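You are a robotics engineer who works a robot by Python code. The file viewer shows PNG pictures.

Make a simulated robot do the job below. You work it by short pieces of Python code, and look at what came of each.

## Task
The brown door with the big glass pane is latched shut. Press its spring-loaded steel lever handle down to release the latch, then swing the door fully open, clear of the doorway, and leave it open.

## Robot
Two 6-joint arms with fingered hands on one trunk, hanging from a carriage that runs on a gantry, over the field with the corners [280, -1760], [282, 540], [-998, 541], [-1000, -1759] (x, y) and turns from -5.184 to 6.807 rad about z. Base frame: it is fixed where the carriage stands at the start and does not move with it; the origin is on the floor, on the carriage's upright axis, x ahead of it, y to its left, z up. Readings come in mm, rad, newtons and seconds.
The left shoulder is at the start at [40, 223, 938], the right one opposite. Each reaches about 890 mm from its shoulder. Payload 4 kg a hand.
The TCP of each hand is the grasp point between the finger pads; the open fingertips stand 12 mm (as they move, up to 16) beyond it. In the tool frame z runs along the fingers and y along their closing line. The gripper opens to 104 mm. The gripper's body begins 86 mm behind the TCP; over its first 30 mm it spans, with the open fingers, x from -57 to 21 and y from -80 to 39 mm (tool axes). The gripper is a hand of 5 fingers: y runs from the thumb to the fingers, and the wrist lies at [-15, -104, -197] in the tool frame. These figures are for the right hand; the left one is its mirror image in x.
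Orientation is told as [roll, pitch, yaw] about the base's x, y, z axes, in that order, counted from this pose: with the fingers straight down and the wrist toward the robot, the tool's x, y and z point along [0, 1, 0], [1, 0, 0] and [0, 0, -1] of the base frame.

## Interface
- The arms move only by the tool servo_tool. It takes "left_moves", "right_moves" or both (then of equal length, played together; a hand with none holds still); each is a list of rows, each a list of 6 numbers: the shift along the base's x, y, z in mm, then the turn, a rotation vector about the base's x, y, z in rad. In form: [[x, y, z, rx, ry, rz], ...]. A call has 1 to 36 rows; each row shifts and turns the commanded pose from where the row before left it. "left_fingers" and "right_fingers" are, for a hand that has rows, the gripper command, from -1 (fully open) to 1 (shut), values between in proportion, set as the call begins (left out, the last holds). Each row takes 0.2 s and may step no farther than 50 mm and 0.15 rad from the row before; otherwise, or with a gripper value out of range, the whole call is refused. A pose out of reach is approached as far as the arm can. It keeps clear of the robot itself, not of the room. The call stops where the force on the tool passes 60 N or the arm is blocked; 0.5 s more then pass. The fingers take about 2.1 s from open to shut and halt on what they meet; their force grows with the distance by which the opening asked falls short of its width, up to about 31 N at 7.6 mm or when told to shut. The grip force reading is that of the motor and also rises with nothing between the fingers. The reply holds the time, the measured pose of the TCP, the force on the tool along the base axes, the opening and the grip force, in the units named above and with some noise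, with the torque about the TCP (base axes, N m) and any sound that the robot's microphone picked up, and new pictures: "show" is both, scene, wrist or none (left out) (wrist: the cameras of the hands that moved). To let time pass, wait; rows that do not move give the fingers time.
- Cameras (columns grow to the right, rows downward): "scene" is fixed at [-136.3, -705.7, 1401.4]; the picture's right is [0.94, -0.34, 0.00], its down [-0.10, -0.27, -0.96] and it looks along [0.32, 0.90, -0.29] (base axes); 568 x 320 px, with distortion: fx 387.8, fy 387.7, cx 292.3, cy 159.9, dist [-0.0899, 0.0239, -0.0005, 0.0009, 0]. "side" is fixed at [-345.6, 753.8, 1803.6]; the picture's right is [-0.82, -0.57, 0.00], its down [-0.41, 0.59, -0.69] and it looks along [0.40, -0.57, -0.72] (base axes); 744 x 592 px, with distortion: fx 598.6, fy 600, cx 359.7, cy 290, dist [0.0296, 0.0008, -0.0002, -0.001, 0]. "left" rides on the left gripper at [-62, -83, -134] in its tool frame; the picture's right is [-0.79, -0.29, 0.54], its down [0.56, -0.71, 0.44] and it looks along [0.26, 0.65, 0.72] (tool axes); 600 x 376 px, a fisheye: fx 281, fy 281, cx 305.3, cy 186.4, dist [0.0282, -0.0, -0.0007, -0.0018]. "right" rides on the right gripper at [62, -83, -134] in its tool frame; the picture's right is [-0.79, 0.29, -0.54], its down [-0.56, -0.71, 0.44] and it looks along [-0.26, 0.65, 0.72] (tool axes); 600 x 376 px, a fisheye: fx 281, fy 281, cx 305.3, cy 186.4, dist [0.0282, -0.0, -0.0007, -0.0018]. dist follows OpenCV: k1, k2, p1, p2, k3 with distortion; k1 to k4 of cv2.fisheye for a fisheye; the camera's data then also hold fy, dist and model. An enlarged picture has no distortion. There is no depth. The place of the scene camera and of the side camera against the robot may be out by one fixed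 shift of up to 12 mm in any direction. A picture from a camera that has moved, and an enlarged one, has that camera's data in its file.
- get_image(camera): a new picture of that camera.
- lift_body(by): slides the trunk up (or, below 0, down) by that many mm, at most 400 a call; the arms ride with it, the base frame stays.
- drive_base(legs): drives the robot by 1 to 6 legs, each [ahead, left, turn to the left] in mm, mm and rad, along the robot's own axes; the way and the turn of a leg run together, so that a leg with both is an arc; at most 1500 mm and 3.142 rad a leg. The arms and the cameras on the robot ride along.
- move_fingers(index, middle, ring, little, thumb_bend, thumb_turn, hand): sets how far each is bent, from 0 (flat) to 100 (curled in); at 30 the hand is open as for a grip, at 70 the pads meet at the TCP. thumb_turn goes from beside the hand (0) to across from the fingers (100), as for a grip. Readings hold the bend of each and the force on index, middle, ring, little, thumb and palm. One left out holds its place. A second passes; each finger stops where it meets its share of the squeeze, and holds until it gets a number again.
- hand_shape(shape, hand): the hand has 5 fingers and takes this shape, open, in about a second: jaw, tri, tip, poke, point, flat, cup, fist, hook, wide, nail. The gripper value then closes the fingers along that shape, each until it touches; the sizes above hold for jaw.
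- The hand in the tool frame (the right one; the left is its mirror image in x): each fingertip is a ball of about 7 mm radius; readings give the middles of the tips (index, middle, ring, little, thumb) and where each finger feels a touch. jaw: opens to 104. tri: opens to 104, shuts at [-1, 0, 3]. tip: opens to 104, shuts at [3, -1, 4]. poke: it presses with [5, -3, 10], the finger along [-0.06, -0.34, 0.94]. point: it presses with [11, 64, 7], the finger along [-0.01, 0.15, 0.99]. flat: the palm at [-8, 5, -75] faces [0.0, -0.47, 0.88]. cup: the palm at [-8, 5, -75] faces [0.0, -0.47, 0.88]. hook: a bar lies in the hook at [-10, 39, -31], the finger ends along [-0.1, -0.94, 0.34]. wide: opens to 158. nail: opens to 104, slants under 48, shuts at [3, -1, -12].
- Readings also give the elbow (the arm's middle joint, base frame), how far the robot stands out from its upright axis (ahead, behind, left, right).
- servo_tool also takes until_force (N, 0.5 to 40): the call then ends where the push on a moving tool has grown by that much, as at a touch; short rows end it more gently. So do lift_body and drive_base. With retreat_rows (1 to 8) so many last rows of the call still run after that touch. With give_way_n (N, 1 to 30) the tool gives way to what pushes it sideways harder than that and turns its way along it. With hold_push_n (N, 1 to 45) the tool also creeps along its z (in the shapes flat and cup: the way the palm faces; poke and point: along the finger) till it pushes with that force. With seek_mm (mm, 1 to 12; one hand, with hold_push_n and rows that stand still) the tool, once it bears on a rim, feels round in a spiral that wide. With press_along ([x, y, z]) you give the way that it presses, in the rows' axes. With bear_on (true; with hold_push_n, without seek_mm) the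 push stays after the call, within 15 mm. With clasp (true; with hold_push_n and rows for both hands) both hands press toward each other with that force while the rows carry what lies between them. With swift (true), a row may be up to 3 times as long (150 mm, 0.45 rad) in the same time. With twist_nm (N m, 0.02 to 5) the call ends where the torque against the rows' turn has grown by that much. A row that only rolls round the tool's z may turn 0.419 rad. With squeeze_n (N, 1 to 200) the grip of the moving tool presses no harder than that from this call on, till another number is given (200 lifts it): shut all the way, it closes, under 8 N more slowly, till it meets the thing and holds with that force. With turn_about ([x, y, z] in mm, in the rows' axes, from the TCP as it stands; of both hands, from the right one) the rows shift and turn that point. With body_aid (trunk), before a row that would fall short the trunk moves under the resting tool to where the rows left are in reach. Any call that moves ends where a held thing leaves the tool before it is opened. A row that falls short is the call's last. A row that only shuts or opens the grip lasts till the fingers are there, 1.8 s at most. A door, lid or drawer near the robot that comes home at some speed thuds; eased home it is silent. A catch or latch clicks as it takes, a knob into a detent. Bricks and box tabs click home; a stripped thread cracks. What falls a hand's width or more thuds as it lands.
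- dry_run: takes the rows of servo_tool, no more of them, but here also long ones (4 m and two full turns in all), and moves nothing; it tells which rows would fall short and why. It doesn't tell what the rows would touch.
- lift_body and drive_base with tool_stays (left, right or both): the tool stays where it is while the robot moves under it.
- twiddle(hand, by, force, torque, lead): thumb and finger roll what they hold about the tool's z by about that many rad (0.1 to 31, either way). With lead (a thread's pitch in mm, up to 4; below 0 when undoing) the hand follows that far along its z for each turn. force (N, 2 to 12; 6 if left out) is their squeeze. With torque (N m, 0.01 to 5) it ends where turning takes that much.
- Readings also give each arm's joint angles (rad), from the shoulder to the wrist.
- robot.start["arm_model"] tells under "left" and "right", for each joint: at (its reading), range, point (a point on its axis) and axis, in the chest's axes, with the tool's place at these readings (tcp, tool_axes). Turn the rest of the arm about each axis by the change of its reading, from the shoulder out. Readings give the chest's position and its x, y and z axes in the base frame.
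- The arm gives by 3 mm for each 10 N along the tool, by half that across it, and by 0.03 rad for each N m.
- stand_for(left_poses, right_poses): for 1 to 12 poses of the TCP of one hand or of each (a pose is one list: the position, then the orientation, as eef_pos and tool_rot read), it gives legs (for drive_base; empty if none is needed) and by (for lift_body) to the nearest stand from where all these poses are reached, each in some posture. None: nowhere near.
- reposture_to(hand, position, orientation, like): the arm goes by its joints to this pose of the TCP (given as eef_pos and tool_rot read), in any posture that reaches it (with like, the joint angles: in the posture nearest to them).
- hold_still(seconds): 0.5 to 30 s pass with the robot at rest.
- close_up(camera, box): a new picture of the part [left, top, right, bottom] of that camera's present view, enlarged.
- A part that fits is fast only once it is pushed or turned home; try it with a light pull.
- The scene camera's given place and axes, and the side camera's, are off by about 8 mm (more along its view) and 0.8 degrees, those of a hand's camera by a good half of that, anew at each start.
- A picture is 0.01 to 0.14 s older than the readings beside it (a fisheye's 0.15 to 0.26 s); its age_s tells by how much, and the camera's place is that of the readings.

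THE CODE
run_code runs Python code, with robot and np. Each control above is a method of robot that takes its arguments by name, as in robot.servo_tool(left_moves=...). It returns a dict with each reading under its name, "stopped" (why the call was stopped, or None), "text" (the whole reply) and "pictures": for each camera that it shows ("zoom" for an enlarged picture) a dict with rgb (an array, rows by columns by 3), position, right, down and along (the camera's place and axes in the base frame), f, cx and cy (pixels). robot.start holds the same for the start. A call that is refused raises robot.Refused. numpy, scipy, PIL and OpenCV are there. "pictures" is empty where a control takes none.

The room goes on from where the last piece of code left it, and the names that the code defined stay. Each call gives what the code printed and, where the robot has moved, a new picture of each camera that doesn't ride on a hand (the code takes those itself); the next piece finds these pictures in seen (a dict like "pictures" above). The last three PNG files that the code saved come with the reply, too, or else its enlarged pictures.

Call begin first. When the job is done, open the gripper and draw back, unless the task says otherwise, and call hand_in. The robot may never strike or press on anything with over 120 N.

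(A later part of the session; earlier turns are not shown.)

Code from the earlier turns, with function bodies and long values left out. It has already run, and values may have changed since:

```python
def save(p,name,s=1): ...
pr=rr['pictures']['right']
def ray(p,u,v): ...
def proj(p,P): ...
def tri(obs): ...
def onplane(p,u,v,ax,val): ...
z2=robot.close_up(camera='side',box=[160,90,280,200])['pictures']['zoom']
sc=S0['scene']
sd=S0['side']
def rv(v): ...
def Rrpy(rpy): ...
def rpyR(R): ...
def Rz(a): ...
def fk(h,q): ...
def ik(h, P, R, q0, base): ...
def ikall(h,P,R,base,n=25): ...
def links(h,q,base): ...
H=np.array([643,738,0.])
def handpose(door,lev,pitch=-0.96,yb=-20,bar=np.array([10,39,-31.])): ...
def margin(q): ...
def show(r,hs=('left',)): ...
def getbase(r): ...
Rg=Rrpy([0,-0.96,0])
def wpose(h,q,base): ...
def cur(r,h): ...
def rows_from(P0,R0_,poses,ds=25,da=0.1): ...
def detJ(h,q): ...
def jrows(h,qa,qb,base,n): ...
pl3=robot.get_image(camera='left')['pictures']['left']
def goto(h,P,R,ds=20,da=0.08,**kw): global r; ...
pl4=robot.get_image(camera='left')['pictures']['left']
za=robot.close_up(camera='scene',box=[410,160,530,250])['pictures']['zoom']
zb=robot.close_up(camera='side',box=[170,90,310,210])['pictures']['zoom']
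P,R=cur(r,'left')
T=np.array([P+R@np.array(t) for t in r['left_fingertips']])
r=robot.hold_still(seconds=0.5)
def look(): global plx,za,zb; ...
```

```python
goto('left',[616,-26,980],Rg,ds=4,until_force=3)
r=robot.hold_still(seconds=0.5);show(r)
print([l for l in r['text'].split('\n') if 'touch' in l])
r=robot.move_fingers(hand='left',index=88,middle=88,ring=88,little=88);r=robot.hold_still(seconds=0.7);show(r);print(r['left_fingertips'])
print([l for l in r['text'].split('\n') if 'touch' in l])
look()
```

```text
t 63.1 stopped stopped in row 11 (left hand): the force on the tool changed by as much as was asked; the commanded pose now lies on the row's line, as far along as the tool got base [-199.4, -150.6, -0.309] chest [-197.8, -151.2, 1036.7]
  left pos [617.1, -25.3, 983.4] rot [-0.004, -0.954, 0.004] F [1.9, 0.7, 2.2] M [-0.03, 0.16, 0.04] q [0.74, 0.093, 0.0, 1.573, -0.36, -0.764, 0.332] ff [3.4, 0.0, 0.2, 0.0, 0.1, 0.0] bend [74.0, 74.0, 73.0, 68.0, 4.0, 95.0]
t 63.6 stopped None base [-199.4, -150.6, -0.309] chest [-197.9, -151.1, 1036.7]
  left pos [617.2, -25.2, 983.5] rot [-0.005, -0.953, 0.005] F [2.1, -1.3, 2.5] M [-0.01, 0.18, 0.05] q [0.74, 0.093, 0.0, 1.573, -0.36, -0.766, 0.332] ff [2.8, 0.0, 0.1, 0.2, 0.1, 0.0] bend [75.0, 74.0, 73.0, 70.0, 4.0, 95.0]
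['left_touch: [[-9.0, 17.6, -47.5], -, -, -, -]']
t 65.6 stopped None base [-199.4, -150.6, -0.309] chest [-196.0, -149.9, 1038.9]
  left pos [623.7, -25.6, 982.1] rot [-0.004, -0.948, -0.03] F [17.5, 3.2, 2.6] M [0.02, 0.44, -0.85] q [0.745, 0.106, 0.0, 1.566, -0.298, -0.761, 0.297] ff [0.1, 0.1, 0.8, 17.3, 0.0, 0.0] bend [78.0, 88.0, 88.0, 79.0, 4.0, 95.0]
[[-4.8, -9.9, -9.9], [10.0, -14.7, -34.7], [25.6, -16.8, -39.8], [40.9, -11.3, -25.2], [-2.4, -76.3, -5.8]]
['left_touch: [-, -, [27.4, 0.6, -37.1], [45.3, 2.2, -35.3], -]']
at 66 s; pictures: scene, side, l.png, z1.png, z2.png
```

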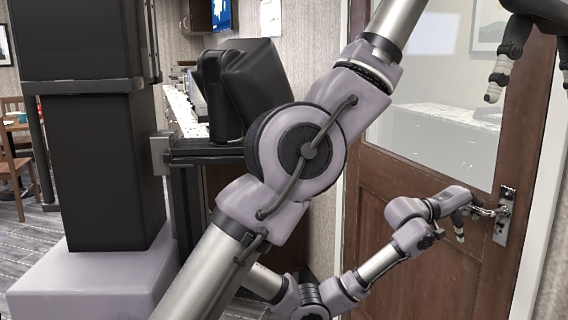

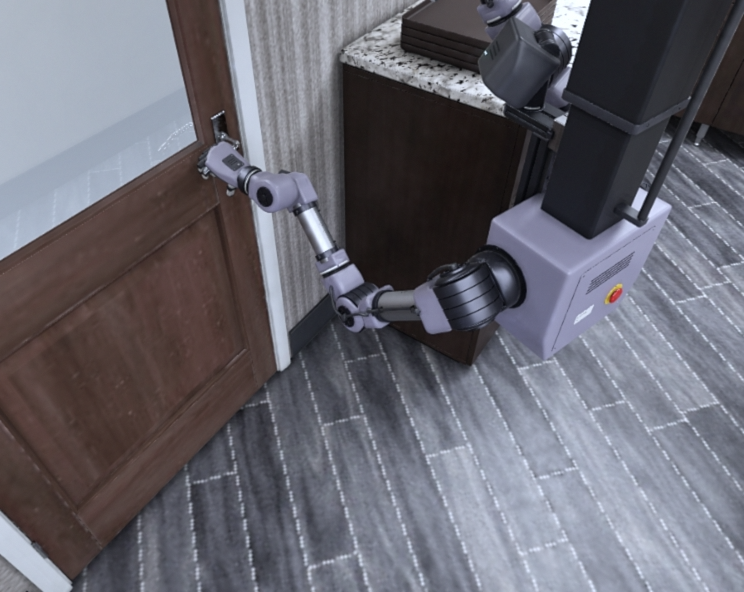

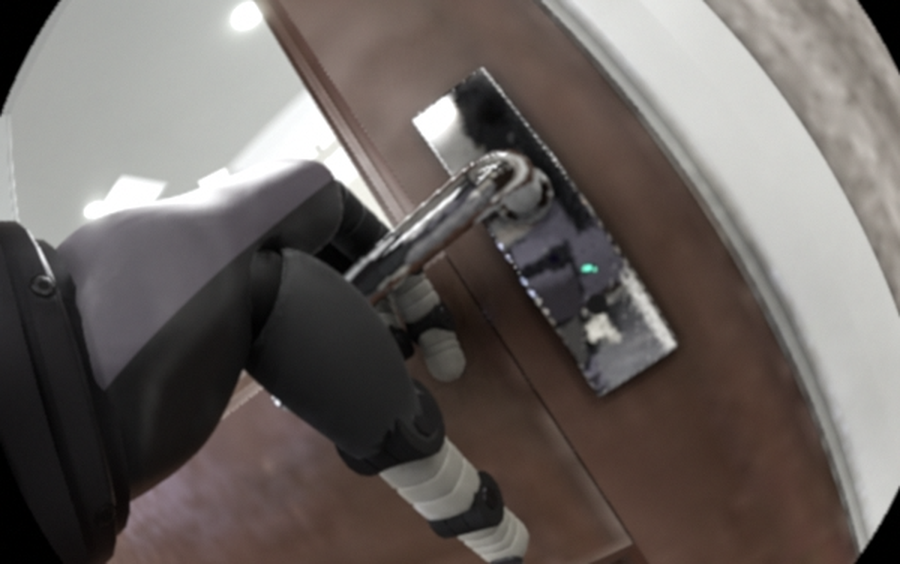

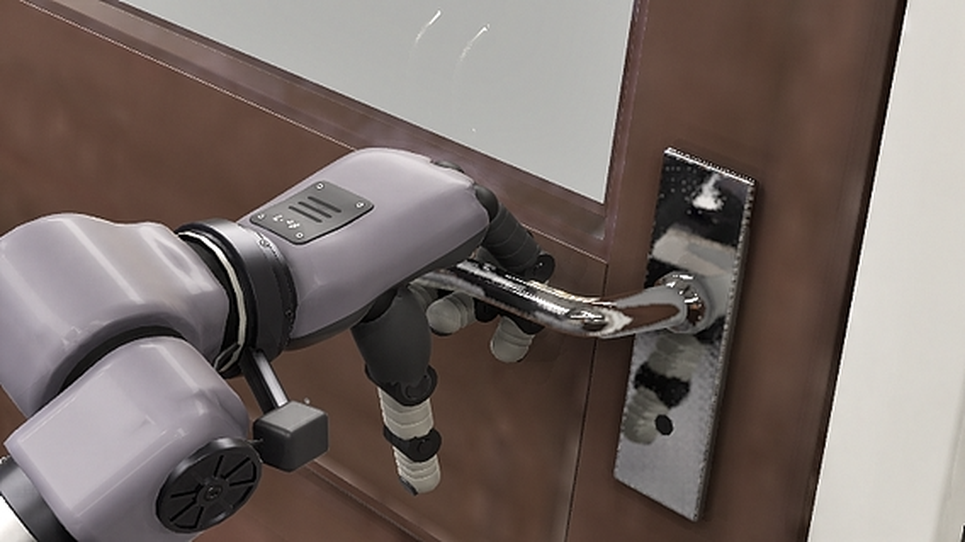

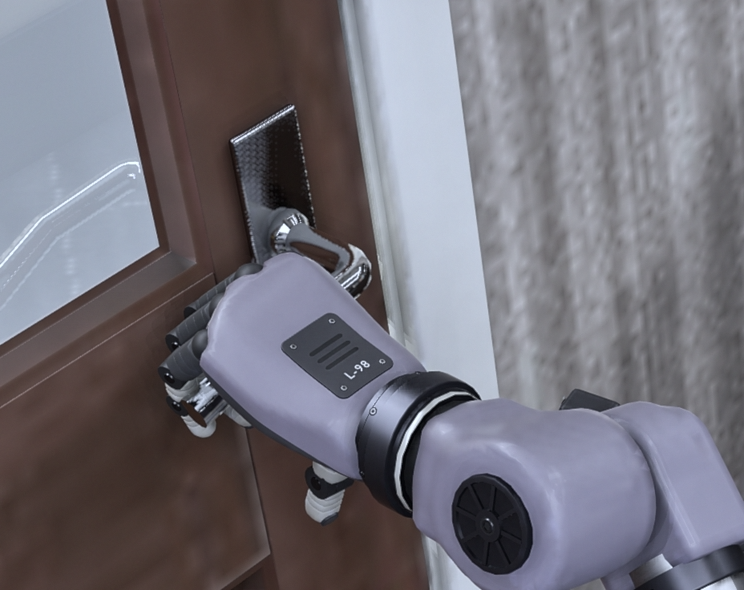

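```python
r=robot.move_fingers(hand='left',little=70);r=robot.hold_still(seconds=0.5);show(r)
PIV=np.array([587,-87,1023.])
def touch(r,h='left'): return [l for l in r['text'].split('\n') if l.startswith(h+'_touch')]
lev=0
def rot_rows(P,axis,ang,c,n):
    rows=[];axis=np.array(axis,float)
    for i in range(n):
        Pn=c+rv(axis*ang/n)@(P-c);rows.append(np.r_[Pn-P,axis*ang/n].tolist());P=Pn
    return rows
def tq(r,c):
    P=np.array(r['left_eef_pos']);return np.array(r['left_moment'])+np.cross((P-c)/1000,r['left_force'])
for i in range(5):
    P,R=cur(r,'left')
    r=robot.servo_tool(left_moves=rot_rows(P,[-1,0,0],0.1,PIV,3)+[[0]*6]*2,until_force=15);lev+=0.1
    show(r);print('   lev',round(lev,2),'torque about pivot',tq(r,PIV),touch(r))
    if r['stopped'] or np.linalg.norm(r['left_force'])>30: break
look()
```

```text
t 67.4 stopped None base [-199.4, -150.6, -0.309] chest [-198.5, -150.4, 1038.1]
  left pos [619.0, -25.9, 981.9] rot [-0.003, -0.946, -0.01] F [7.5, 0.0, 0.7] M [0.0, 0.33, -0.18] q [0.742, 0.096, 0.0, 1.567, -0.337, -0.764, 0.318] ff [2.4, 0.0, 1.7, 3.6, 0.0, 0.0] bend [79.0, 88.0, 87.0, 70.0, 4.0, 95.0]
t 68.9 stopped None base [-199.4, -150.6, -0.309] chest [-198.4, -150.2, 1038.1]
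  left pos [619.5, -29.3, 977.6] rot [-0.17, -0.944, 0.131] F [6.4, 1.4, 1.9] M [-0.03, 0.3, -0.13] q [0.731, 0.091, 0.0, 1.56, -0.361, -0.747, 0.433] ff [5.2, 0.0, 2.9, 0.3, 0.1, 0.1] bend [83.0, 88.0, 87.0, 70.0, 4.0, 95.0]
   lev 0.1 torque about pivot [ 0.14 -0.05 -0.45] ['left_touch: [[-9.1, 17.3, -49.0], -, [27.7, 8.5, -37.1], -, -]']
t 70.4 stopped None base [-199.4, -150.6, -0.309] chest [-198.1, -150.3, 1038.1]
  left pos [619.3, -35.6, 971.2] rot [-0.348, -0.919, 0.27] F [8.8, 0.5, 3.0] M [-0.11, 0.4, -0.14] q [0.717, 0.087, 0.0, 1.557, -0.375, -0.733, 0.553] ff [7.4, 0.1, 4.2, 0.7, 0.0, 0.0] bend [85.0, 88.0, 88.0, 69.0, 4.0, 95.0]
   lev 0.2 torque about pivot [ 0.07 -0.15 -0.58] ['left_touch: [[-9.4, 17.4, -48.8], -, [27.6, 8.8, -36.9], [47.7, 13.1, -39.1], -]']
t 71.9 stopped None base [-199.4, -150.6, -0.309] chest [-197.1, -150.5, 1038.9]
  left pos [619.1, -39.7, 966.4] rot [-0.489, -0.887, 0.38] F [10.2, 2.4, 3.5] M [0.02, 0.32, -0.44] q [0.707, 0.08, 0.0, 1.546, -0.387, -0.719, 0.658] ff [2.6, 0.0, 4.8, 3.4, 0.0, 0.1] bend [86.0, 88.0, 88.0, 70.0, 4.0, 95.0]
   lev 0.3 torque about pivot [ 0.32 -0.37 -0.85] ['left_touch: [[-8.9, 16.7, -49.3], -, [27.9, 6.7, -36.6], [47.1, 11.3, -38.4], -]']
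t 73.4 stopped None base [-199.3, -150.6, -0.309] chest [-196.7, -150.4, 1038.9]
  left pos [620.1, -46.2, 962.4] rot [-0.633, -0.85, 0.49] F [11.9, 3.7, 3.4] M [0.04, 0.26, -0.62] q [0.698, 0.072, 0.0, 1.531, -0.414, -0.693, 0.778] ff [1.8, 0.1, 4.9, 6.0, 0.1, 0.0] bend [88.0, 88.0, 88.0, 72.0, 3.0, 95.0]
   lev 0.4 torque about pivot [ 0.4  -0.57 -0.98] ['left_touch: [[-9.3, 15.6, -50.7], -, [27.8, 6.2, -38.1], [46.8, 9.9, -39.0], -]']
t 74.6 stopped None base [-199.4, -150.6, -0.309] chest [-197.6, -150.4, 1038.1]
  left pos [616.8, -53.0, 958.4] rot [-0.761, -0.8, 0.599] F [0.8, 1.6, 2.7] M [0.12, 0.07, -0.05] q [0.682, 0.054, 0.0, 1.524, -0.473, -0.675, 0.916] ff [0.0, 0.1, 0.0, 1.7, 0.0, 0.1] bend [88.0, 88.0, 88.0, 64.0, 3.0, 95.0]
   lev 0.5 torque about pivot [ 0.32 -0.06 -0.03] ['left_touch: [-, -, -, [48.4, 15.1, -58.6], -]']
at 75 s; pictures: scene, side, l.png, z1.png, z2.png
```

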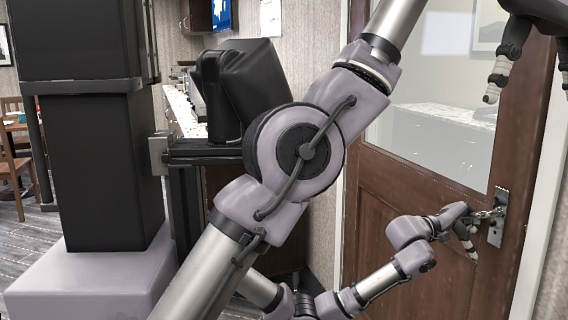

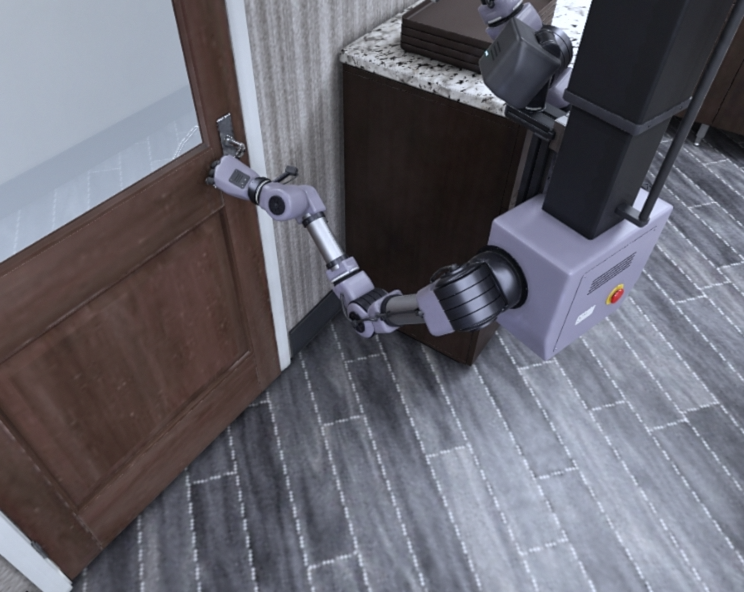

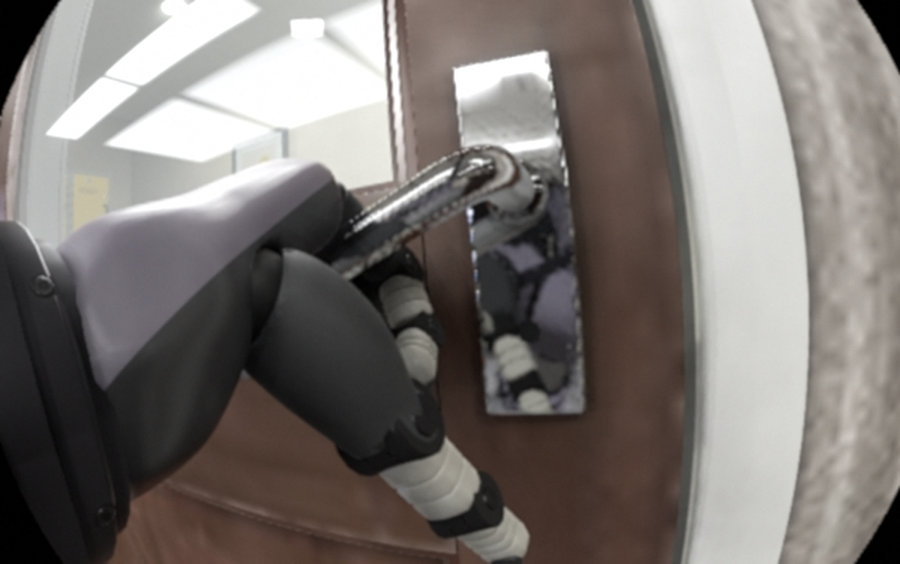

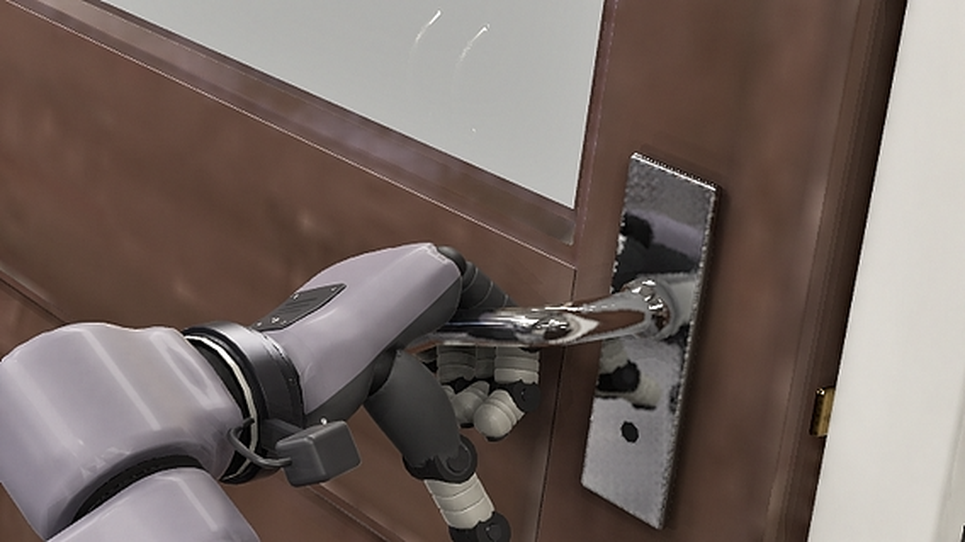

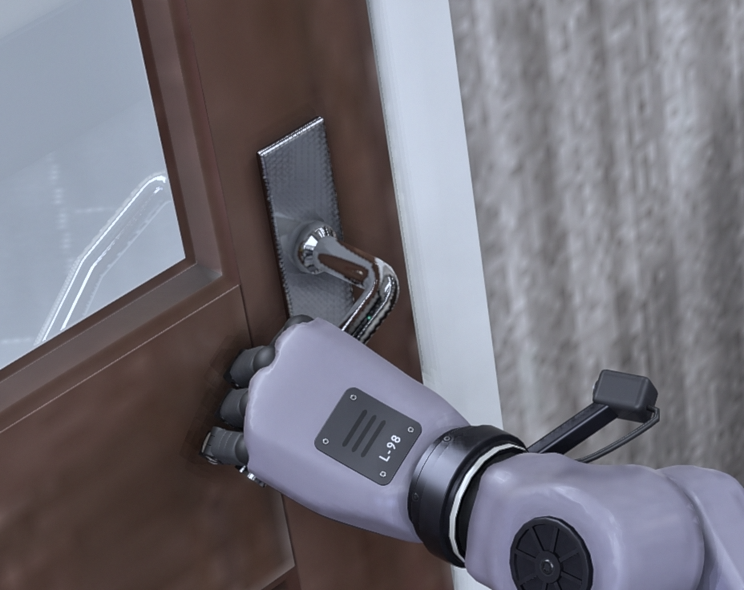

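```python
P,R=cur(r,'left')
r=robot.servo_tool(left_moves=rot_rows(P,[-1,0,0],0.1,PIV,3)+[[0]*6]*2,until_force=8);show(r);print(tq(r,PIV),touch(r))
lev=0.6;door=0
for i in range(2):
    P,R=cur(r,'left')
    r=robot.servo_tool(left_moves=rot_rows(P,[0,0,-1],0.06,H,10)+[[0]*6]*2,until_force=20);door+=.06
    show(r);print('   door',door,touch(r))
    if r['stopped']: break
look()
```

```text
t 75.8 stopped None base [-199.4, -150.6, -0.309] chest [-197.4, -150.3, 1038.1]
  left pos [614.9, -59.3, 954.3] rot [-0.874, -0.749, 0.669] F [1.3, 0.9, 1.8] M [0.11, 0.07, -0.09] q [0.674, 0.047, 0.0, 1.518, -0.485, -0.656, 1.023] ff [0.1, 0.0, 0.0, 2.5, 0.0, 0.1] bend [88.0, 88.0, 88.0, 64.0, 3.0, 95.0]
[ 0.22 -0.07 -0.1 ] ['left_touch: [-, -, -, [47.9, 15.7, -60.4], -]']
t 78.4 stopped None base [-199.4, -150.6, -0.309] chest [-197.5, -150.3, 1038.1]
  left pos [567.1, -55.4, 955.7] rot [-0.875, -0.742, 0.617] F [-0.1, 2.1, 2.3] M [0.13, 0.09, -0.03] q [0.562, 0.047, 0.0, 1.758, -0.353, -0.761, 0.897] ff [0.0, 0.0, 0.1, 2.3, 0.0, 0.5] bend [88.0, 88.0, 88.0, 64.0, 3.0, 95.0]
   door 0.06 ['left_touch: [-, -, -, [47.4, 15.1, -61.3], -]']
t 81.2 stopped None base [-199.4, -150.6, -0.309] chest [-197.6, -150.2, 1038.1]
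  left pos [520.0, -50.8, 954.5] rot [-0.872, -0.741, 0.555] F [0.3, 2.3, 1.8] M [0.06, 0.07, -0.08] q [0.457, 0.068, 0.0, 1.967, -0.23, -0.852, 0.81] ff [0.1, 0.1, 0.1, 2.4, 0.0, 0.8] bend [88.0, 88.0, 88.0, 64.0, 3.0, 95.0]
   door 0.12 ['left_touch: [-, -, -, [47.5, 15.0, -60.9], -]']
at 81 s; pictures: scene, side, l.png, z1.png, z2.png
```

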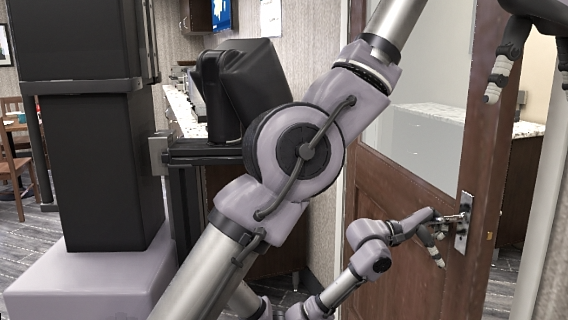

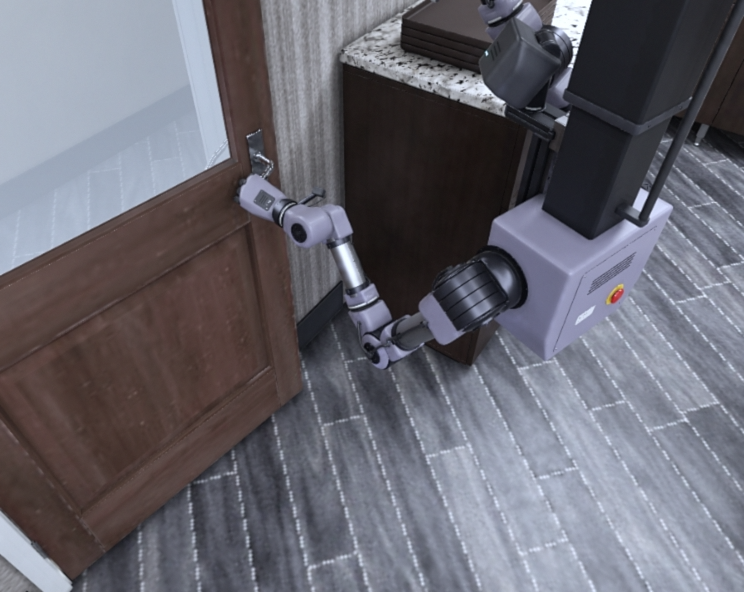

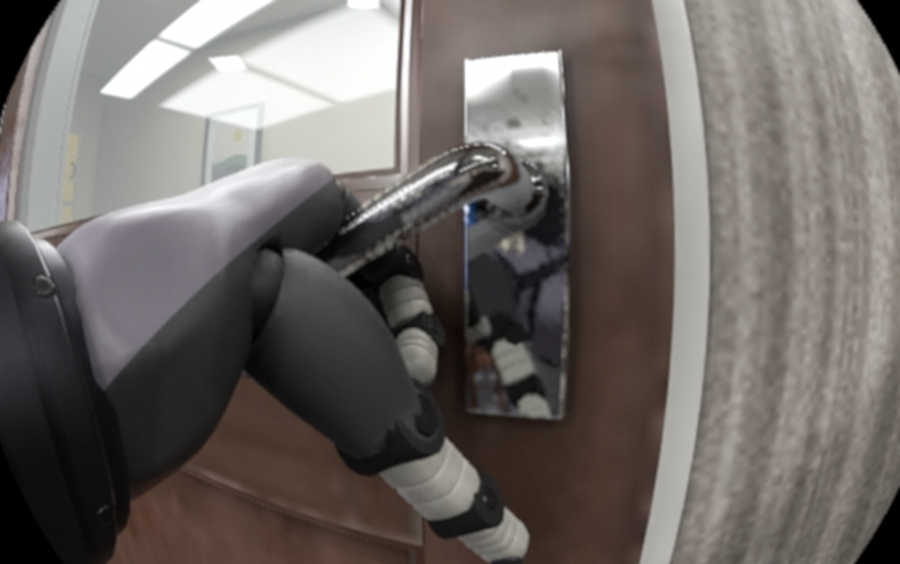

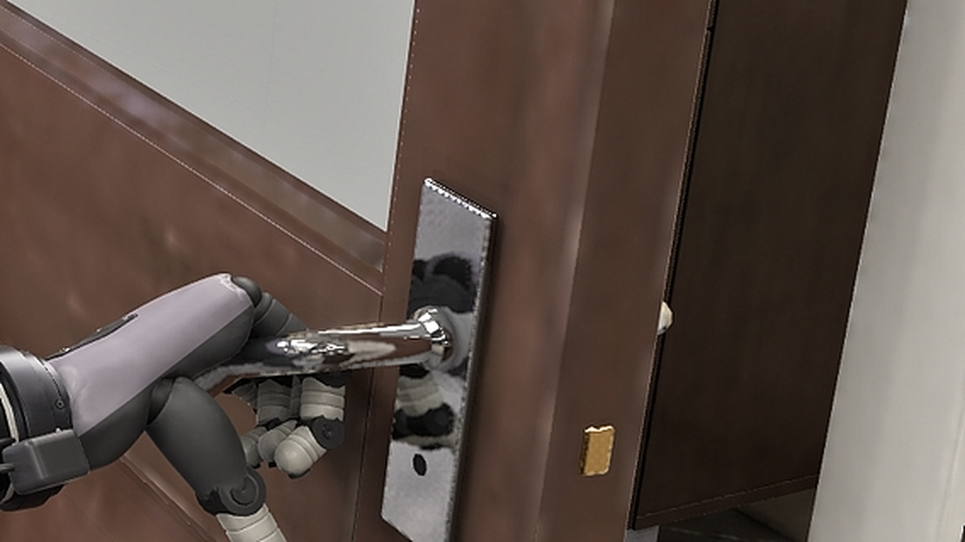

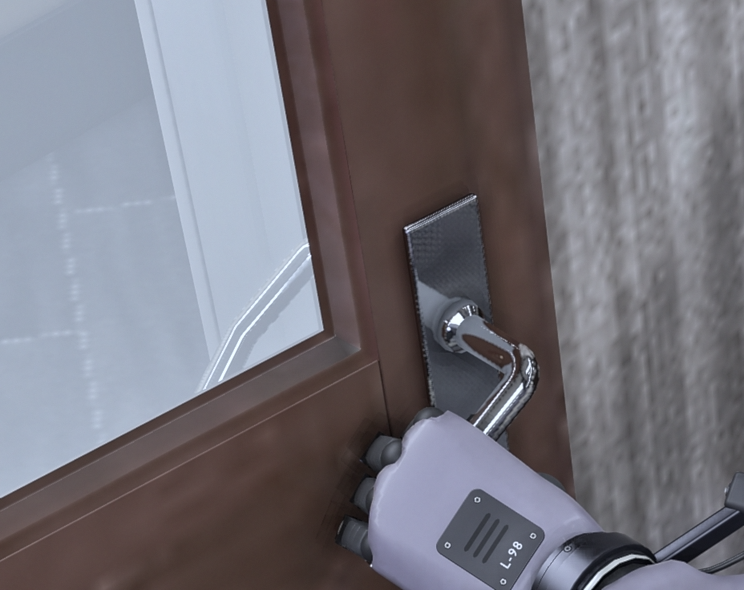

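```python
Dz=Rz(-0.14);c=H+Dz@(PIV-H);ax=Dz@np.array([1,0,0.])
P,R=cur(r,'left')
r=robot.servo_tool(left_moves=rot_rows(P,ax,0.57,c,12)+[[0]*6]*2);show(r);print(touch(r))
P,R=cur(r,'left');Pd0=H+Rz(0.12)@(P-H);Rd0=Rz(0.12)@R;print(Pd0,rpyR(Rd0))
def hp(d): return H+Rz(-d)@(Pd0-H),Rz(-d)@Rd0
def doordist(p,d):
    v=Rz(d)@(np.array(p)-H);y=np.clip(v[1],-885,0);x=np.clip(v[0],0,48);return np.hypot(v[0]-x,v[1]-y)
qR=np.array(r['right_joint angles'])
q=np.array(r['left_joint angles'])
for b,ds in [((-340,-106,-0.309,1038),(.12,.25,.4)),((-520,30,-0.5,1038),(.4,.55,.7)),((-620,250,-0.7,1038),(.7,.85,1.0)),((-640,480,-0.9,1038),(1.0,1.1,1.25))]:
    for d in ds:
        q,e=ik('left',*hp(d),q,b);L=links('left',q,b);LR=links('right',qR,b)
        print(b,d,q,round(e,1),'elbow',L[3].round(),[round(doordist(x,d+.02)) for x in L[[1,3,5]]],'R',LR[7].round(),round(doordist(LR[7],d+.02)))
```

```text
t 84.1 stopped stopped in row 13 (left hand): the held thing left the tool; the commanded pose is now the measured one base [-199.4, -150.6, -0.309] chest [-197.5, -150.6, 1038.1]
  left pos [524.5, -19.3, 978.3] rot [-0.113, -0.967, -0.034] F [-0.4, 0.0, 1.8] M [0.08, 0.03, -0.03] q [0.518, 0.157, 0.0, 2.0, -0.136, -0.927, 0.279] ff [0.0, 0.0, 0.0, 1.3, 0.1, 0.4] bend [88.0, 88.0, 88.0, 64.0, 3.0, 95.0]
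['left_touch: [-, -, -, [47.7, 14.0, -60.1], -]']
[616.01 -28.04 978.3 ] [-0.11 -0.97  0.09]
(-340, -106, -0.309, 1038) 0.12 [ 0.85  0.09  0.    1.33 -0.22 -0.59  0.3 ] 0.0 elbow [ 40.  38. 835.] [779, 500, 234] R [ 160. -332. 1344.] 408
(-340, -106, -0.309, 1038) 0.25 [ 0.61  0.2   0.    1.84  0.07 -0.83  0.18] 0.0 elbow [ -6.  92. 778.] [674, 453, 234] R [ 160. -332. 1344.] 329
(-340, -106, -0.309, 1038) 0.4 [ 0.28  0.61  0.    2.24  0.29 -0.83  0.47] 0.0 elbow [-73. 249. 774.] [542, 455, 234] R [ 160. -332. 1344.] 289
(-520, 30, -0.5, 1038) 0.4 [ 0.68  0.36  0.    1.63  0.19 -0.7   0.21] 0.0 elbow [-121.  204.  807.] [716, 480, 234] R [ -72. -287. 1344.] 415
(-520, 30, -0.5, 1038) 0.55 [ 0.29  0.79  0.    2.03  0.37 -0.63  0.55] 0.0 elbow [-174.  374.  815.] [584, 491, 234] R [ -72. -287. 1344.] 367
(-520, 30, -0.5, 1038) 0.7 [-0.1   1.29  0.    1.97 -0.39 -0.2   1.72] 74.3 elbow [-201.  487.  942.] [457, 469, 161] R [ -72. -287. 1344.] 368
(-620, 250, -0.7, 1038) 0.7 [ 0.34  0.73  0.    2.01  0.31 -0.68  0.52] 0.0 elbow [-212.  497.  805.] [599, 483, 234] R [-244. -149. 1344.] 376
(-620, 250, -0.7, 1038) 0.85 [-0.11  1.29  0.    2.01 -0.39 -0.31  1.71] 65.0 elbow [-218.  635.  940.] [471, 477, 173] R [-244. -149. 1344.] 370
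(-620, 250, -0.7, 1038) 1.0 [-0.13  1.37  0.    1.5   0.07  0.68  1.38] 173.0 elbow [-212.  639.  968.] [355, 363, 91] R [-244. -149. 1344.] 414
(-640, 480, -0.9, 1038) 1.0 [-0.14  1.2   0.    2.25 -0.29 -0.6   1.49] 61.5 elbow [-182.  777.  910.] [454, 465, 186] R [-351.   14. 1344.] 344
(-640, 480, -0.9, 1038) 1.1 [-0.19  1.01  0.    2.51 -0.27 -0.84  1.23] 129.9 elbow [-215.  772.  854.] [371, 405, 149] R [-351.   14. 1344.] 367
(-640, 480, -0.9, 1038) 1.25 [-0.97  1.4   0.    2.51 -1.34 -1.27  2.19] 230.8 elbow [-194.  822.  980.] [263, 329, 135] R [-351.   14. 1344.] 447
at 84 s; pictures: scene, side
```

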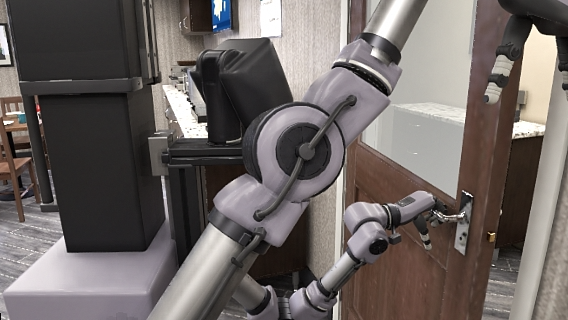

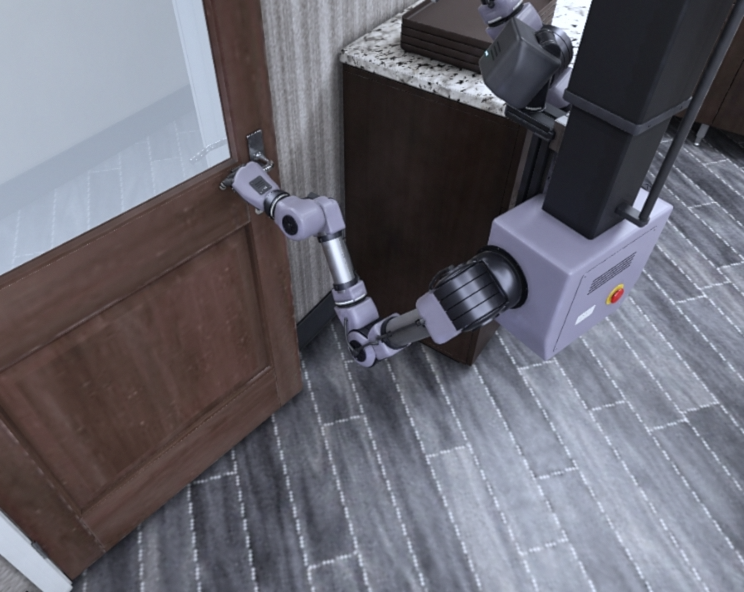

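```python
q=np.array(r['left_joint angles'])
plan=[((-350,-70,-0.309,1038),(.12,.25,.37)),((-510,90,-0.309,1038),(.37,.5,.6)),((-620,260,-0.309,1038),(.6,.72,.83)),((-650,420,-0.309,1038),(.83,.95,1.05))]
for b,ds in plan:
    for d in ds:
        q,e=ik('left',*hp(d),q,b);L=links('left',q,b);LR=links('right',qR,b)
        print(b,d,q,round(e,1),'elbow',L[3].round(),[round(doordist(x,d+.02)) for x in L[[1,3,5]]],'R',LR[7].round(),round(doordist(LR[7],d+.02)))
print(onplane(sd,744,592,2,0),onplane(sd,744,300,2,0),onplane(sd,400,592,2,0),onplane(sc,0,320,2,0),onplane(sc,22,220,2,0))
prx=robot.get_image(camera='right')['pictures']['right'];save(prx,'r.png',1.5)
```

```text
(-350, -70, -0.309, 1038) 0.12 [ 0.9   0.02  0.    1.22 -0.34 -0.53  0.37] 0.0 elbow [ 33.  48. 849.] [794, 508, 234] R [ 150. -296. 1344.] 402
(-350, -70, -0.309, 1038) 0.25 [ 0.66  0.08  0.    1.77 -0.01 -0.81  0.14] 0.0 elbow [-13.  85. 785.] [693, 458, 234] R [ 150. -296. 1344.] 314
(-350, -70, -0.309, 1038) 0.37 [ 0.45  0.27  0.    2.13  0.21 -0.95  0.2 ] 0.0 elbow [-52. 167. 753.] [590, 426, 234] R [ 150. -296. 1344.] 266
(-510, 90, -0.309, 1038) 0.37 [ 0.92 -0.1   0.    1.24 -0.03 -0.55  0.02] 0.0 elbow [-137.  168.  856.] [798, 505, 234] R [ -10. -136. 1344.] 321
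(-510, 90, -0.309, 1038) 0.5 [ 0.7  -0.01  0.    1.76  0.25 -0.86 -0.1 ] 0.0 elbow [-173.  213.  793.] [687, 447, 234] R [ -10. -136. 1344.] 238
(-510, 90, -0.309, 1038) 0.6 [ 0.54  0.18  0.    2.04  0.46 -0.97 -0.03] 0.0 elbow [-194.  287.  764.] [599, 419, 234] R [ -10. -136. 1344.] 207
(-620, 260, -0.309, 1038) 0.6 [ 0.91 -0.19  0.    1.32  0.24 -0.65 -0.24] 0.0 elbow [-262.  311.  855.] [780, 488, 234] R [-120.   34. 1344.] 249
(-620, 260, -0.309, 1038) 0.72 [ 0.72 -0.07  0.    1.74  0.47 -0.93 -0.27] 0.0 elbow [-284.  360.  801.] [675, 430, 234] R [-120.   34. 1344.] 174
(-620, 260, -0.309, 1038) 0.83 [ 0.58  0.16  0.    2.01  0.73 -1.02 -0.18] 0.0 elbow [-295.  450.  771.] [580, 403, 234] R [-120.   34. 1344.] 153
(-650, 420, -0.309, 1038) 0.83 [ 0.76 -0.29  0.    1.65  0.41 -0.93 -0.4 ] 0.0 elbow [-336.  451.  820.] [700, 432, 234] R [-150.  194. 1344.] 134
(-650, 420, -0.309, 1038) 0.95 [ 0.63 -0.09  0.    1.97  0.67 -1.12 -0.32] 0.0 elbow [-338.  521.  779.] [596, 379, 234] R [-150.  194. 1344.] 77
(-650, 420, -0.309, 1038) 1.05 [ 0.52  0.22  0.    2.14  0.98 -1.09 -0.2 ] 0.0 elbow [-336.  634.  762.] [513, 380, 234] R [-150.  194. 1344.] 86
[-900.4 -318.6    0. ] [ -671.4 -1501.      0. ] [-121.6  235.5    0. ] [-1076.9  1367.8     0. ] [-1335.9  2765.6     0. ]
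at 84 s; pictures: r.png
```

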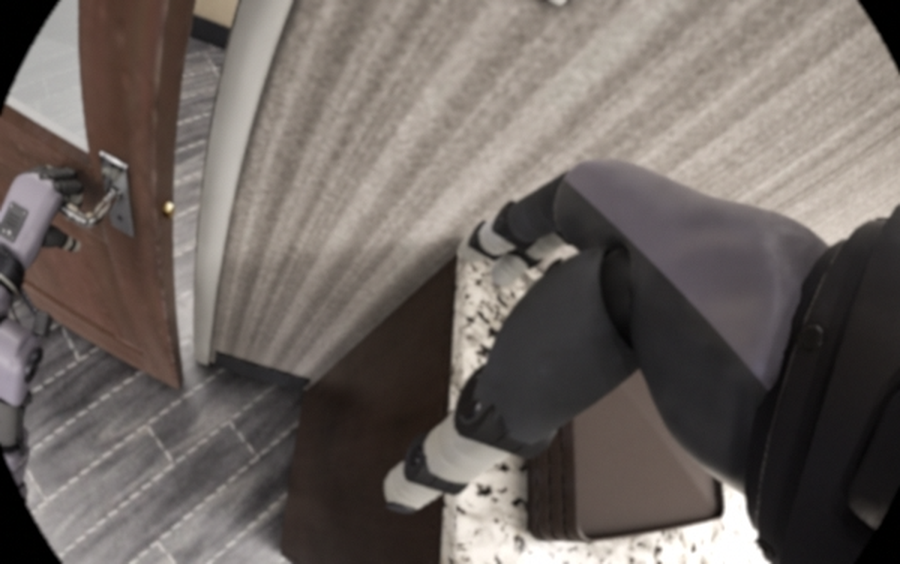

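```python
def drive_to(x,y,**kw):
    global r
    b=r['robot x, y, heading'];d=Rz(-b[2])@np.array([x-b[0],y-b[1],0])
    r=robot.drive_base(legs=[[float(d[0]),float(d[1]),0]],**kw);show(r);return r
def pull(d0,d1,step=0.009):
    global r
    n=int(np.ceil((d1-d0)/step));s=np.linspace(0,1,n+1)[1:]
    s=0.5*s+0.5*(0.5-0.5*np.cos(np.pi*s))
    rows=rows_from(*cur(r,'left'),[hp(d0+(d1-d0)*x) for x in s],30,.1)
    r=robot.servo_tool(left_moves=rows+[[0]*6]*2,until_force=20);show(r);print('   ',touch(r));return r
drive_to(-350,-70,tool_stays='left')
if not r['stopped']: pull(.12,.37)
plx=robot.get_image(camera='left')['pictures']['left'];save(plx,'l.png',1.5)
```

```text
t 88.3 stopped None base [-348.5, -70.6, -0.309] chest [-349.2, -69.8, 1038.0]
  left pos [524.0, -19.5, 978.7] rot [-0.115, -0.967, -0.034] F [-0.1, -0.6, 0.4] M [0.0, 0.0, -0.02] q [0.902, 0.017, 0.0, 1.218, -0.339, -0.532, 0.363] ff [0.1, 0.0, 0.0, 0.3, 0.1, 0.7] bend [88.0, 88.0, 88.0, 64.0, 3.0, 95.0]
t 89.0 stopped stopped in row 1 (left hand): the held thing left the tool; the commanded pose is now the measured one base [-348.5, -70.6, -0.309] chest [-349.4, -69.6, 1038.0]
  left pos [523.6, -19.2, 979.0] rot [-0.117, -0.97, -0.031] F [0.2, 0.5, 0.5] M [0.05, 0.05, -0.02] q [0.902, 0.017, 0.0, 1.22, -0.337, -0.532, 0.363] ff [0.1, 0.0, 0.0, 0.5, 0.0, 0.4] bend [88.0, 88.0, 88.0, 64.0, 3.0, 95.0]
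    ['left_touch: [-, -, -, [49.4, 15.3, -60.6], -]']
at 89 s; pictures: scene, side, l.png
```

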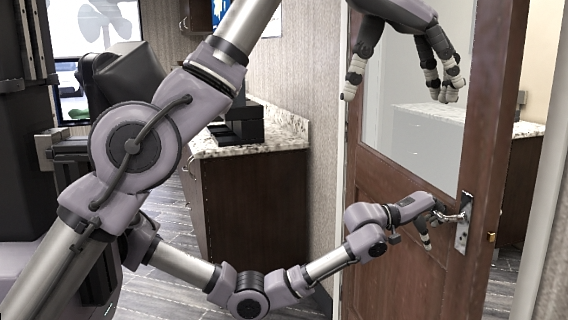

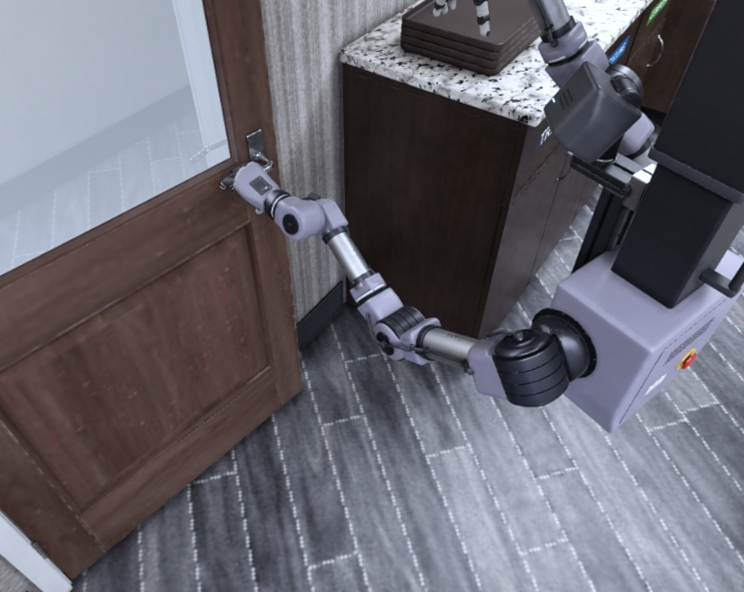

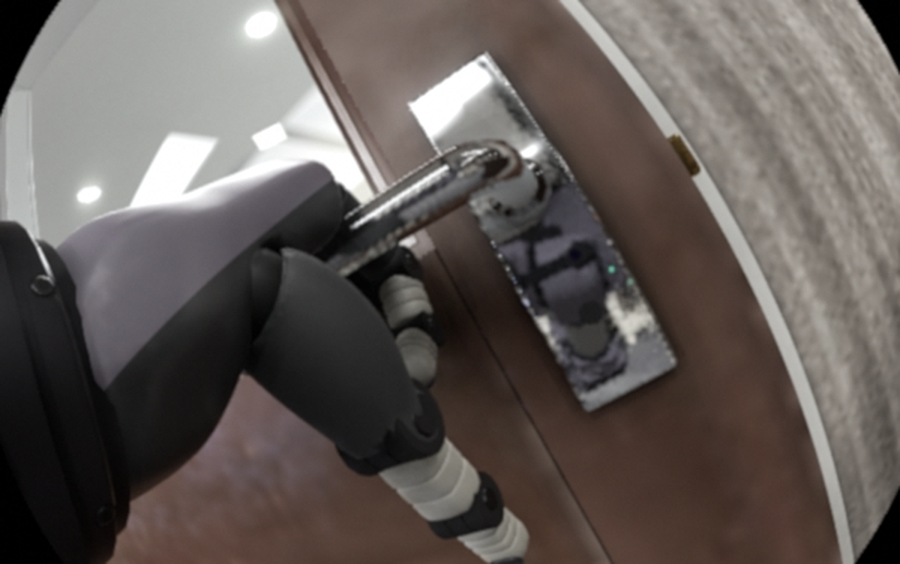

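```python
r=robot.move_fingers(hand='left',index=100,middle=100,ring=100,little=90);r=robot.hold_still(seconds=0.8);show(r);print(touch(r))
if np.linalg.norm(r['left_force'])<15: pull(.12,.37)
plx=robot.get_image(camera='left')['pictures']['left'];save(plx,'l.png',1.5)
```

```text
t 91.1 stopped None base [-348.5, -70.6, -0.309] chest [-349.3, -69.6, 1038.0]
  left pos [523.9, -19.4, 978.9] rot [-0.116, -0.967, -0.033] F [0.2, -0.3, 1.2] M [0.04, 0.04, -0.03] q [0.902, 0.017, 0.0, 1.22, -0.335, -0.532, 0.361] ff [0.0, 0.0, 5.7, 3.9, 0.0, 2.6] bend [100.0, 100.0, 100.0, 86.0, 2.0, 95.0]
['left_touch: [-, -, [27.0, -5.3, -65.6], [47.1, 9.3, -64.0], -]']
t 99.4 stopped None base [-348.5, -70.6, -0.309] chest [-349.3, -69.6, 1038.0]
  left pos [341.1, 33.9, 977.5] rot [-0.11, -0.963, -0.282] F [-0.8, 0.1, 1.7] M [0.08, 0.09, -0.06] q [0.454, 0.267, 0.0, 2.133, 0.202, -0.956, 0.195] ff [0.1, 0.1, 4.4, 3.4, 0.0, 4.5] bend [100.0, 100.0, 100.0, 86.0, 2.0, 95.0]
    ['left_touch: [-, -, [26.9, -5.4, -66.6], [46.4, 8.4, -63.3], -]']
at 99 s; pictures: scene, side, l.png
```

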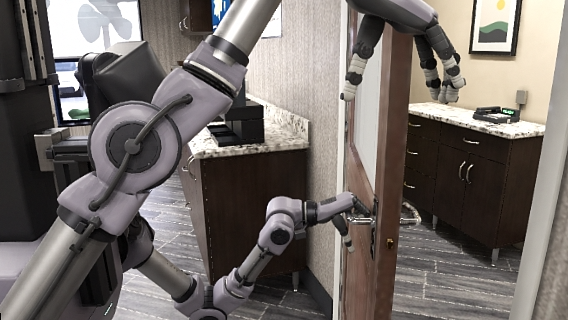

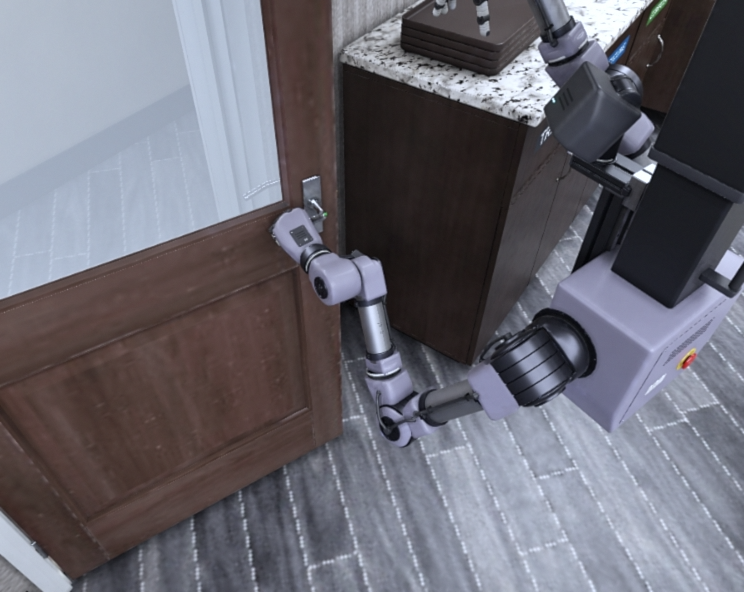

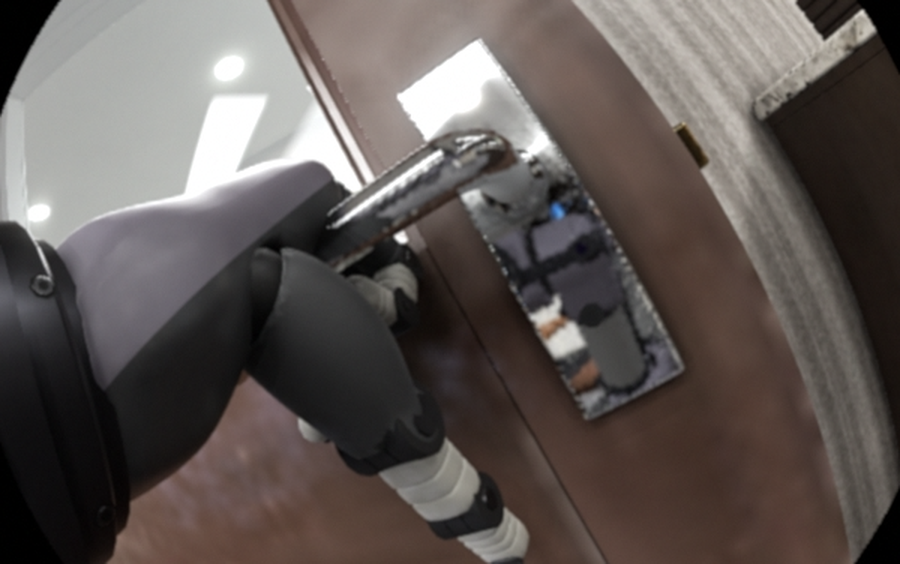

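```python
drive_to(-510,90,tool_stays='left')
base=getbase(r);qR=np.array(r['right_joint angles']);print(qR)
qF=np.array([-0.3,0.25,0,1.9,0.05,-1.0,0.33])
qM=np.array([1.6,0.1,0,1.0,0.05,-1.7,0.33])
for a,b in((qR,qM),(qM,qF)):
  for s in np.linspace(0,1,5):
    L=links('right',a+(b-a)*s,base);print(L[3].round(),L[5].round(),L[7].round(),round(doordist(L[7],.39)))
rowsR=jrows('right',qR,qM,base,12)+jrows('right',qM,qF,base,20);print(len(rowsR))
print(robot.dry_run(right_moves=rowsR[:36])['text'])
```

```text
t 104.6 stopped None base [-511.2, 88.3, -0.309] chest [-512.3, 88.7, 1038.3]
  left pos [340.2, 35.5, 976.7] rot [-0.11, -0.968, -0.279] F [-0.6, -2.5, 3.1] M [0.11, 0.1, 0.08] q [0.929, -0.106, 0.0, 1.23, -0.037, -0.546, 0.03] ff [0.0, 0.1, 4.3, 2.9, 0.0, 4.4] bend [100.0, 100.0, 100.0, 86.0, 2.0, 95.0]
[ 2.38 -0.32  0.    0.19  0.05 -1.92  0.33]
[-315.  -95. 1296.] [-116. -120. 1541.] [ -12. -137. 1344.] 323
[-275. -145. 1257.] [ -85. -203. 1504.] [  35. -206. 1316.] 299
[-245. -191. 1205.] [ -68. -282. 1452.] [  68. -281. 1274.] 312
[-228. -234. 1144.] [ -66. -351. 1391.] [  82. -359. 1223.] 358
[-227. -272. 1079.] [ -80. -405. 1326.] [  75. -432. 1167.] 421
[-227. -272. 1079.] [ -80. -405. 1326.] [  75. -432. 1167.] 421
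[-251. -278.  919.] [ -52. -426. 1116.] [  88. -462.  945.] 440
[-342. -263.  787.] [-101. -417.  923.] [  22. -459.  742.] 473
[-480. -232.  712.] [-209. -383.  778.] [-101. -425.  587.] 534
[-634. -196.  711.] [-349. -333.  699.] [-255. -367.  499.] 631
35
every row is in reach
right fingertips at the last pose, as now bent (base frame): [[-198.0, -383.0, 494.0], [-208.0, -402.0, 493.0], [-218.0, -420.0, 497.0], [-232.0, -439.0, 515.0], [-306.0, -336.0, 498.0]]
at 105 s; pictures: scene, side
```

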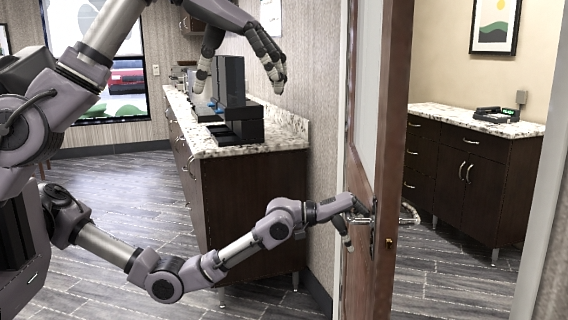

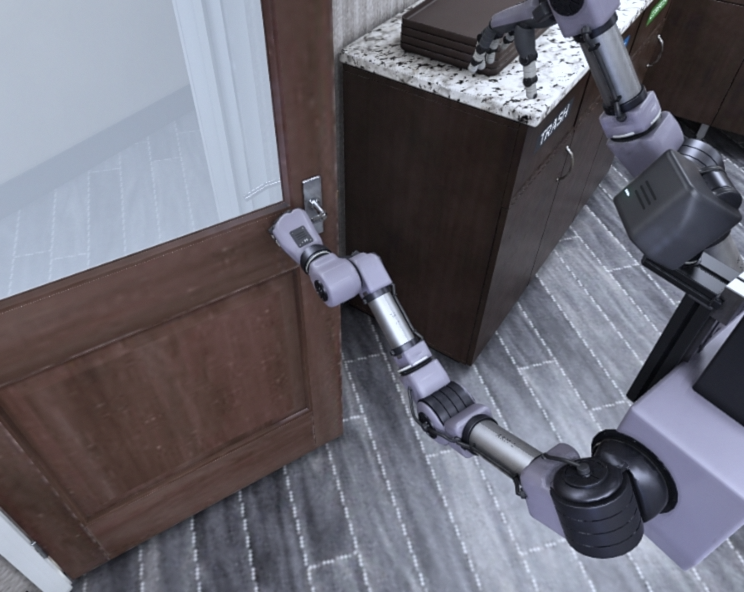

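```python
pull(.37,.6)
if not r['stopped']: drive_to(-620,260,tool_stays='left')
base=getbase(r);qR=np.array(r['right_joint angles'])
for a,b in((qR,qM),(qM,qF)):
  for s in np.linspace(0,1,5):
    L=links('right',a+(b-a)*s,base);print(L[3].round(),L[5].round(),L[7].round(),round(doordist(L[7],.62)))
rowsR=jrows('right',qR,qM,base,12)+jrows('right',qM,qF,base,20);print(len(rowsR))
print(robot.dry_run(right_moves=rowsR[:36])['text'])
```

```text
t 112.3 stopped None base [-511.3, 88.4, -0.309] chest [-512.6, 89.0, 1038.3]
  left pos [187.6, 120.4, 978.9] rot [-0.107, -0.961, -0.525] F [-0.5, 0.0, 1.7] M [0.07, 0.03, -0.01] q [0.555, 0.175, 0.0, 2.033, 0.473, -0.976, -0.042] ff [0.0, 0.1, 2.0, 1.4, 0.1, 2.6] bend [100.0, 100.0, 100.0, 87.0, 1.0, 95.0]
    ['left_touch: [-, -, [27.3, -6.0, -66.4], [47.9, 8.6, -66.2], -]']
t 117.3 stopped None base [-622.9, 261.6, -0.309] chest [-621.2, 260.5, 1037.7]
  left pos [188.2, 120.2, 979.7] rot [-0.107, -0.961, -0.526] F [-0.2, 0.2, 2.1] M [0.07, 0.07, -0.11] q [0.925, -0.19, 0.0, 1.3, 0.258, -0.658, -0.255] ff [0.0, 0.0, 2.1, 2.6, 0.1, 2.3] bend [100.0, 100.0, 100.0, 91.0, 1.0, 95.0]
[-424.   77. 1295.] [-225.   52. 1540.] [-121.   35. 1343.] 250
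[-384.   27. 1256.] [-194.  -31. 1504.] [ -74.  -34. 1315.] 209
[-354.  -20. 1205.] [-177. -110. 1452.] [ -41. -110. 1274.] 212
[-337.  -63. 1144.] [-175. -179. 1390.] [ -27. -187. 1222.] 258
[-336. -101. 1078.] [-189. -233. 1325.] [ -33. -261. 1167.] 321
[-336. -101. 1078.] [-189. -233. 1325.] [ -33. -261. 1167.] 321
[-360. -107.  918.] [-161. -255. 1116.] [ -21. -290.  945.] 338
[-451.  -91.  786.] [-210. -245.  923.] [ -87. -287.  741.] 373
[-589.  -60.  712.] [-318. -211.  778.] [-210. -254.  586.] 434
[-743.  -24.  710.] [-458. -161.  699.] [-364. -196.  499.] 537
35
every row is in reach
right fingertips at the last pose, as now bent (base frame): [[-307.0, -212.0, 494.0], [-316.0, -231.0, 493.0], [-326.0, -249.0, 497.0], [-341.0, -269.0, 515.0], [-415.0, -165.0, 498.0]]
at 117 s; pictures: scene, side
```

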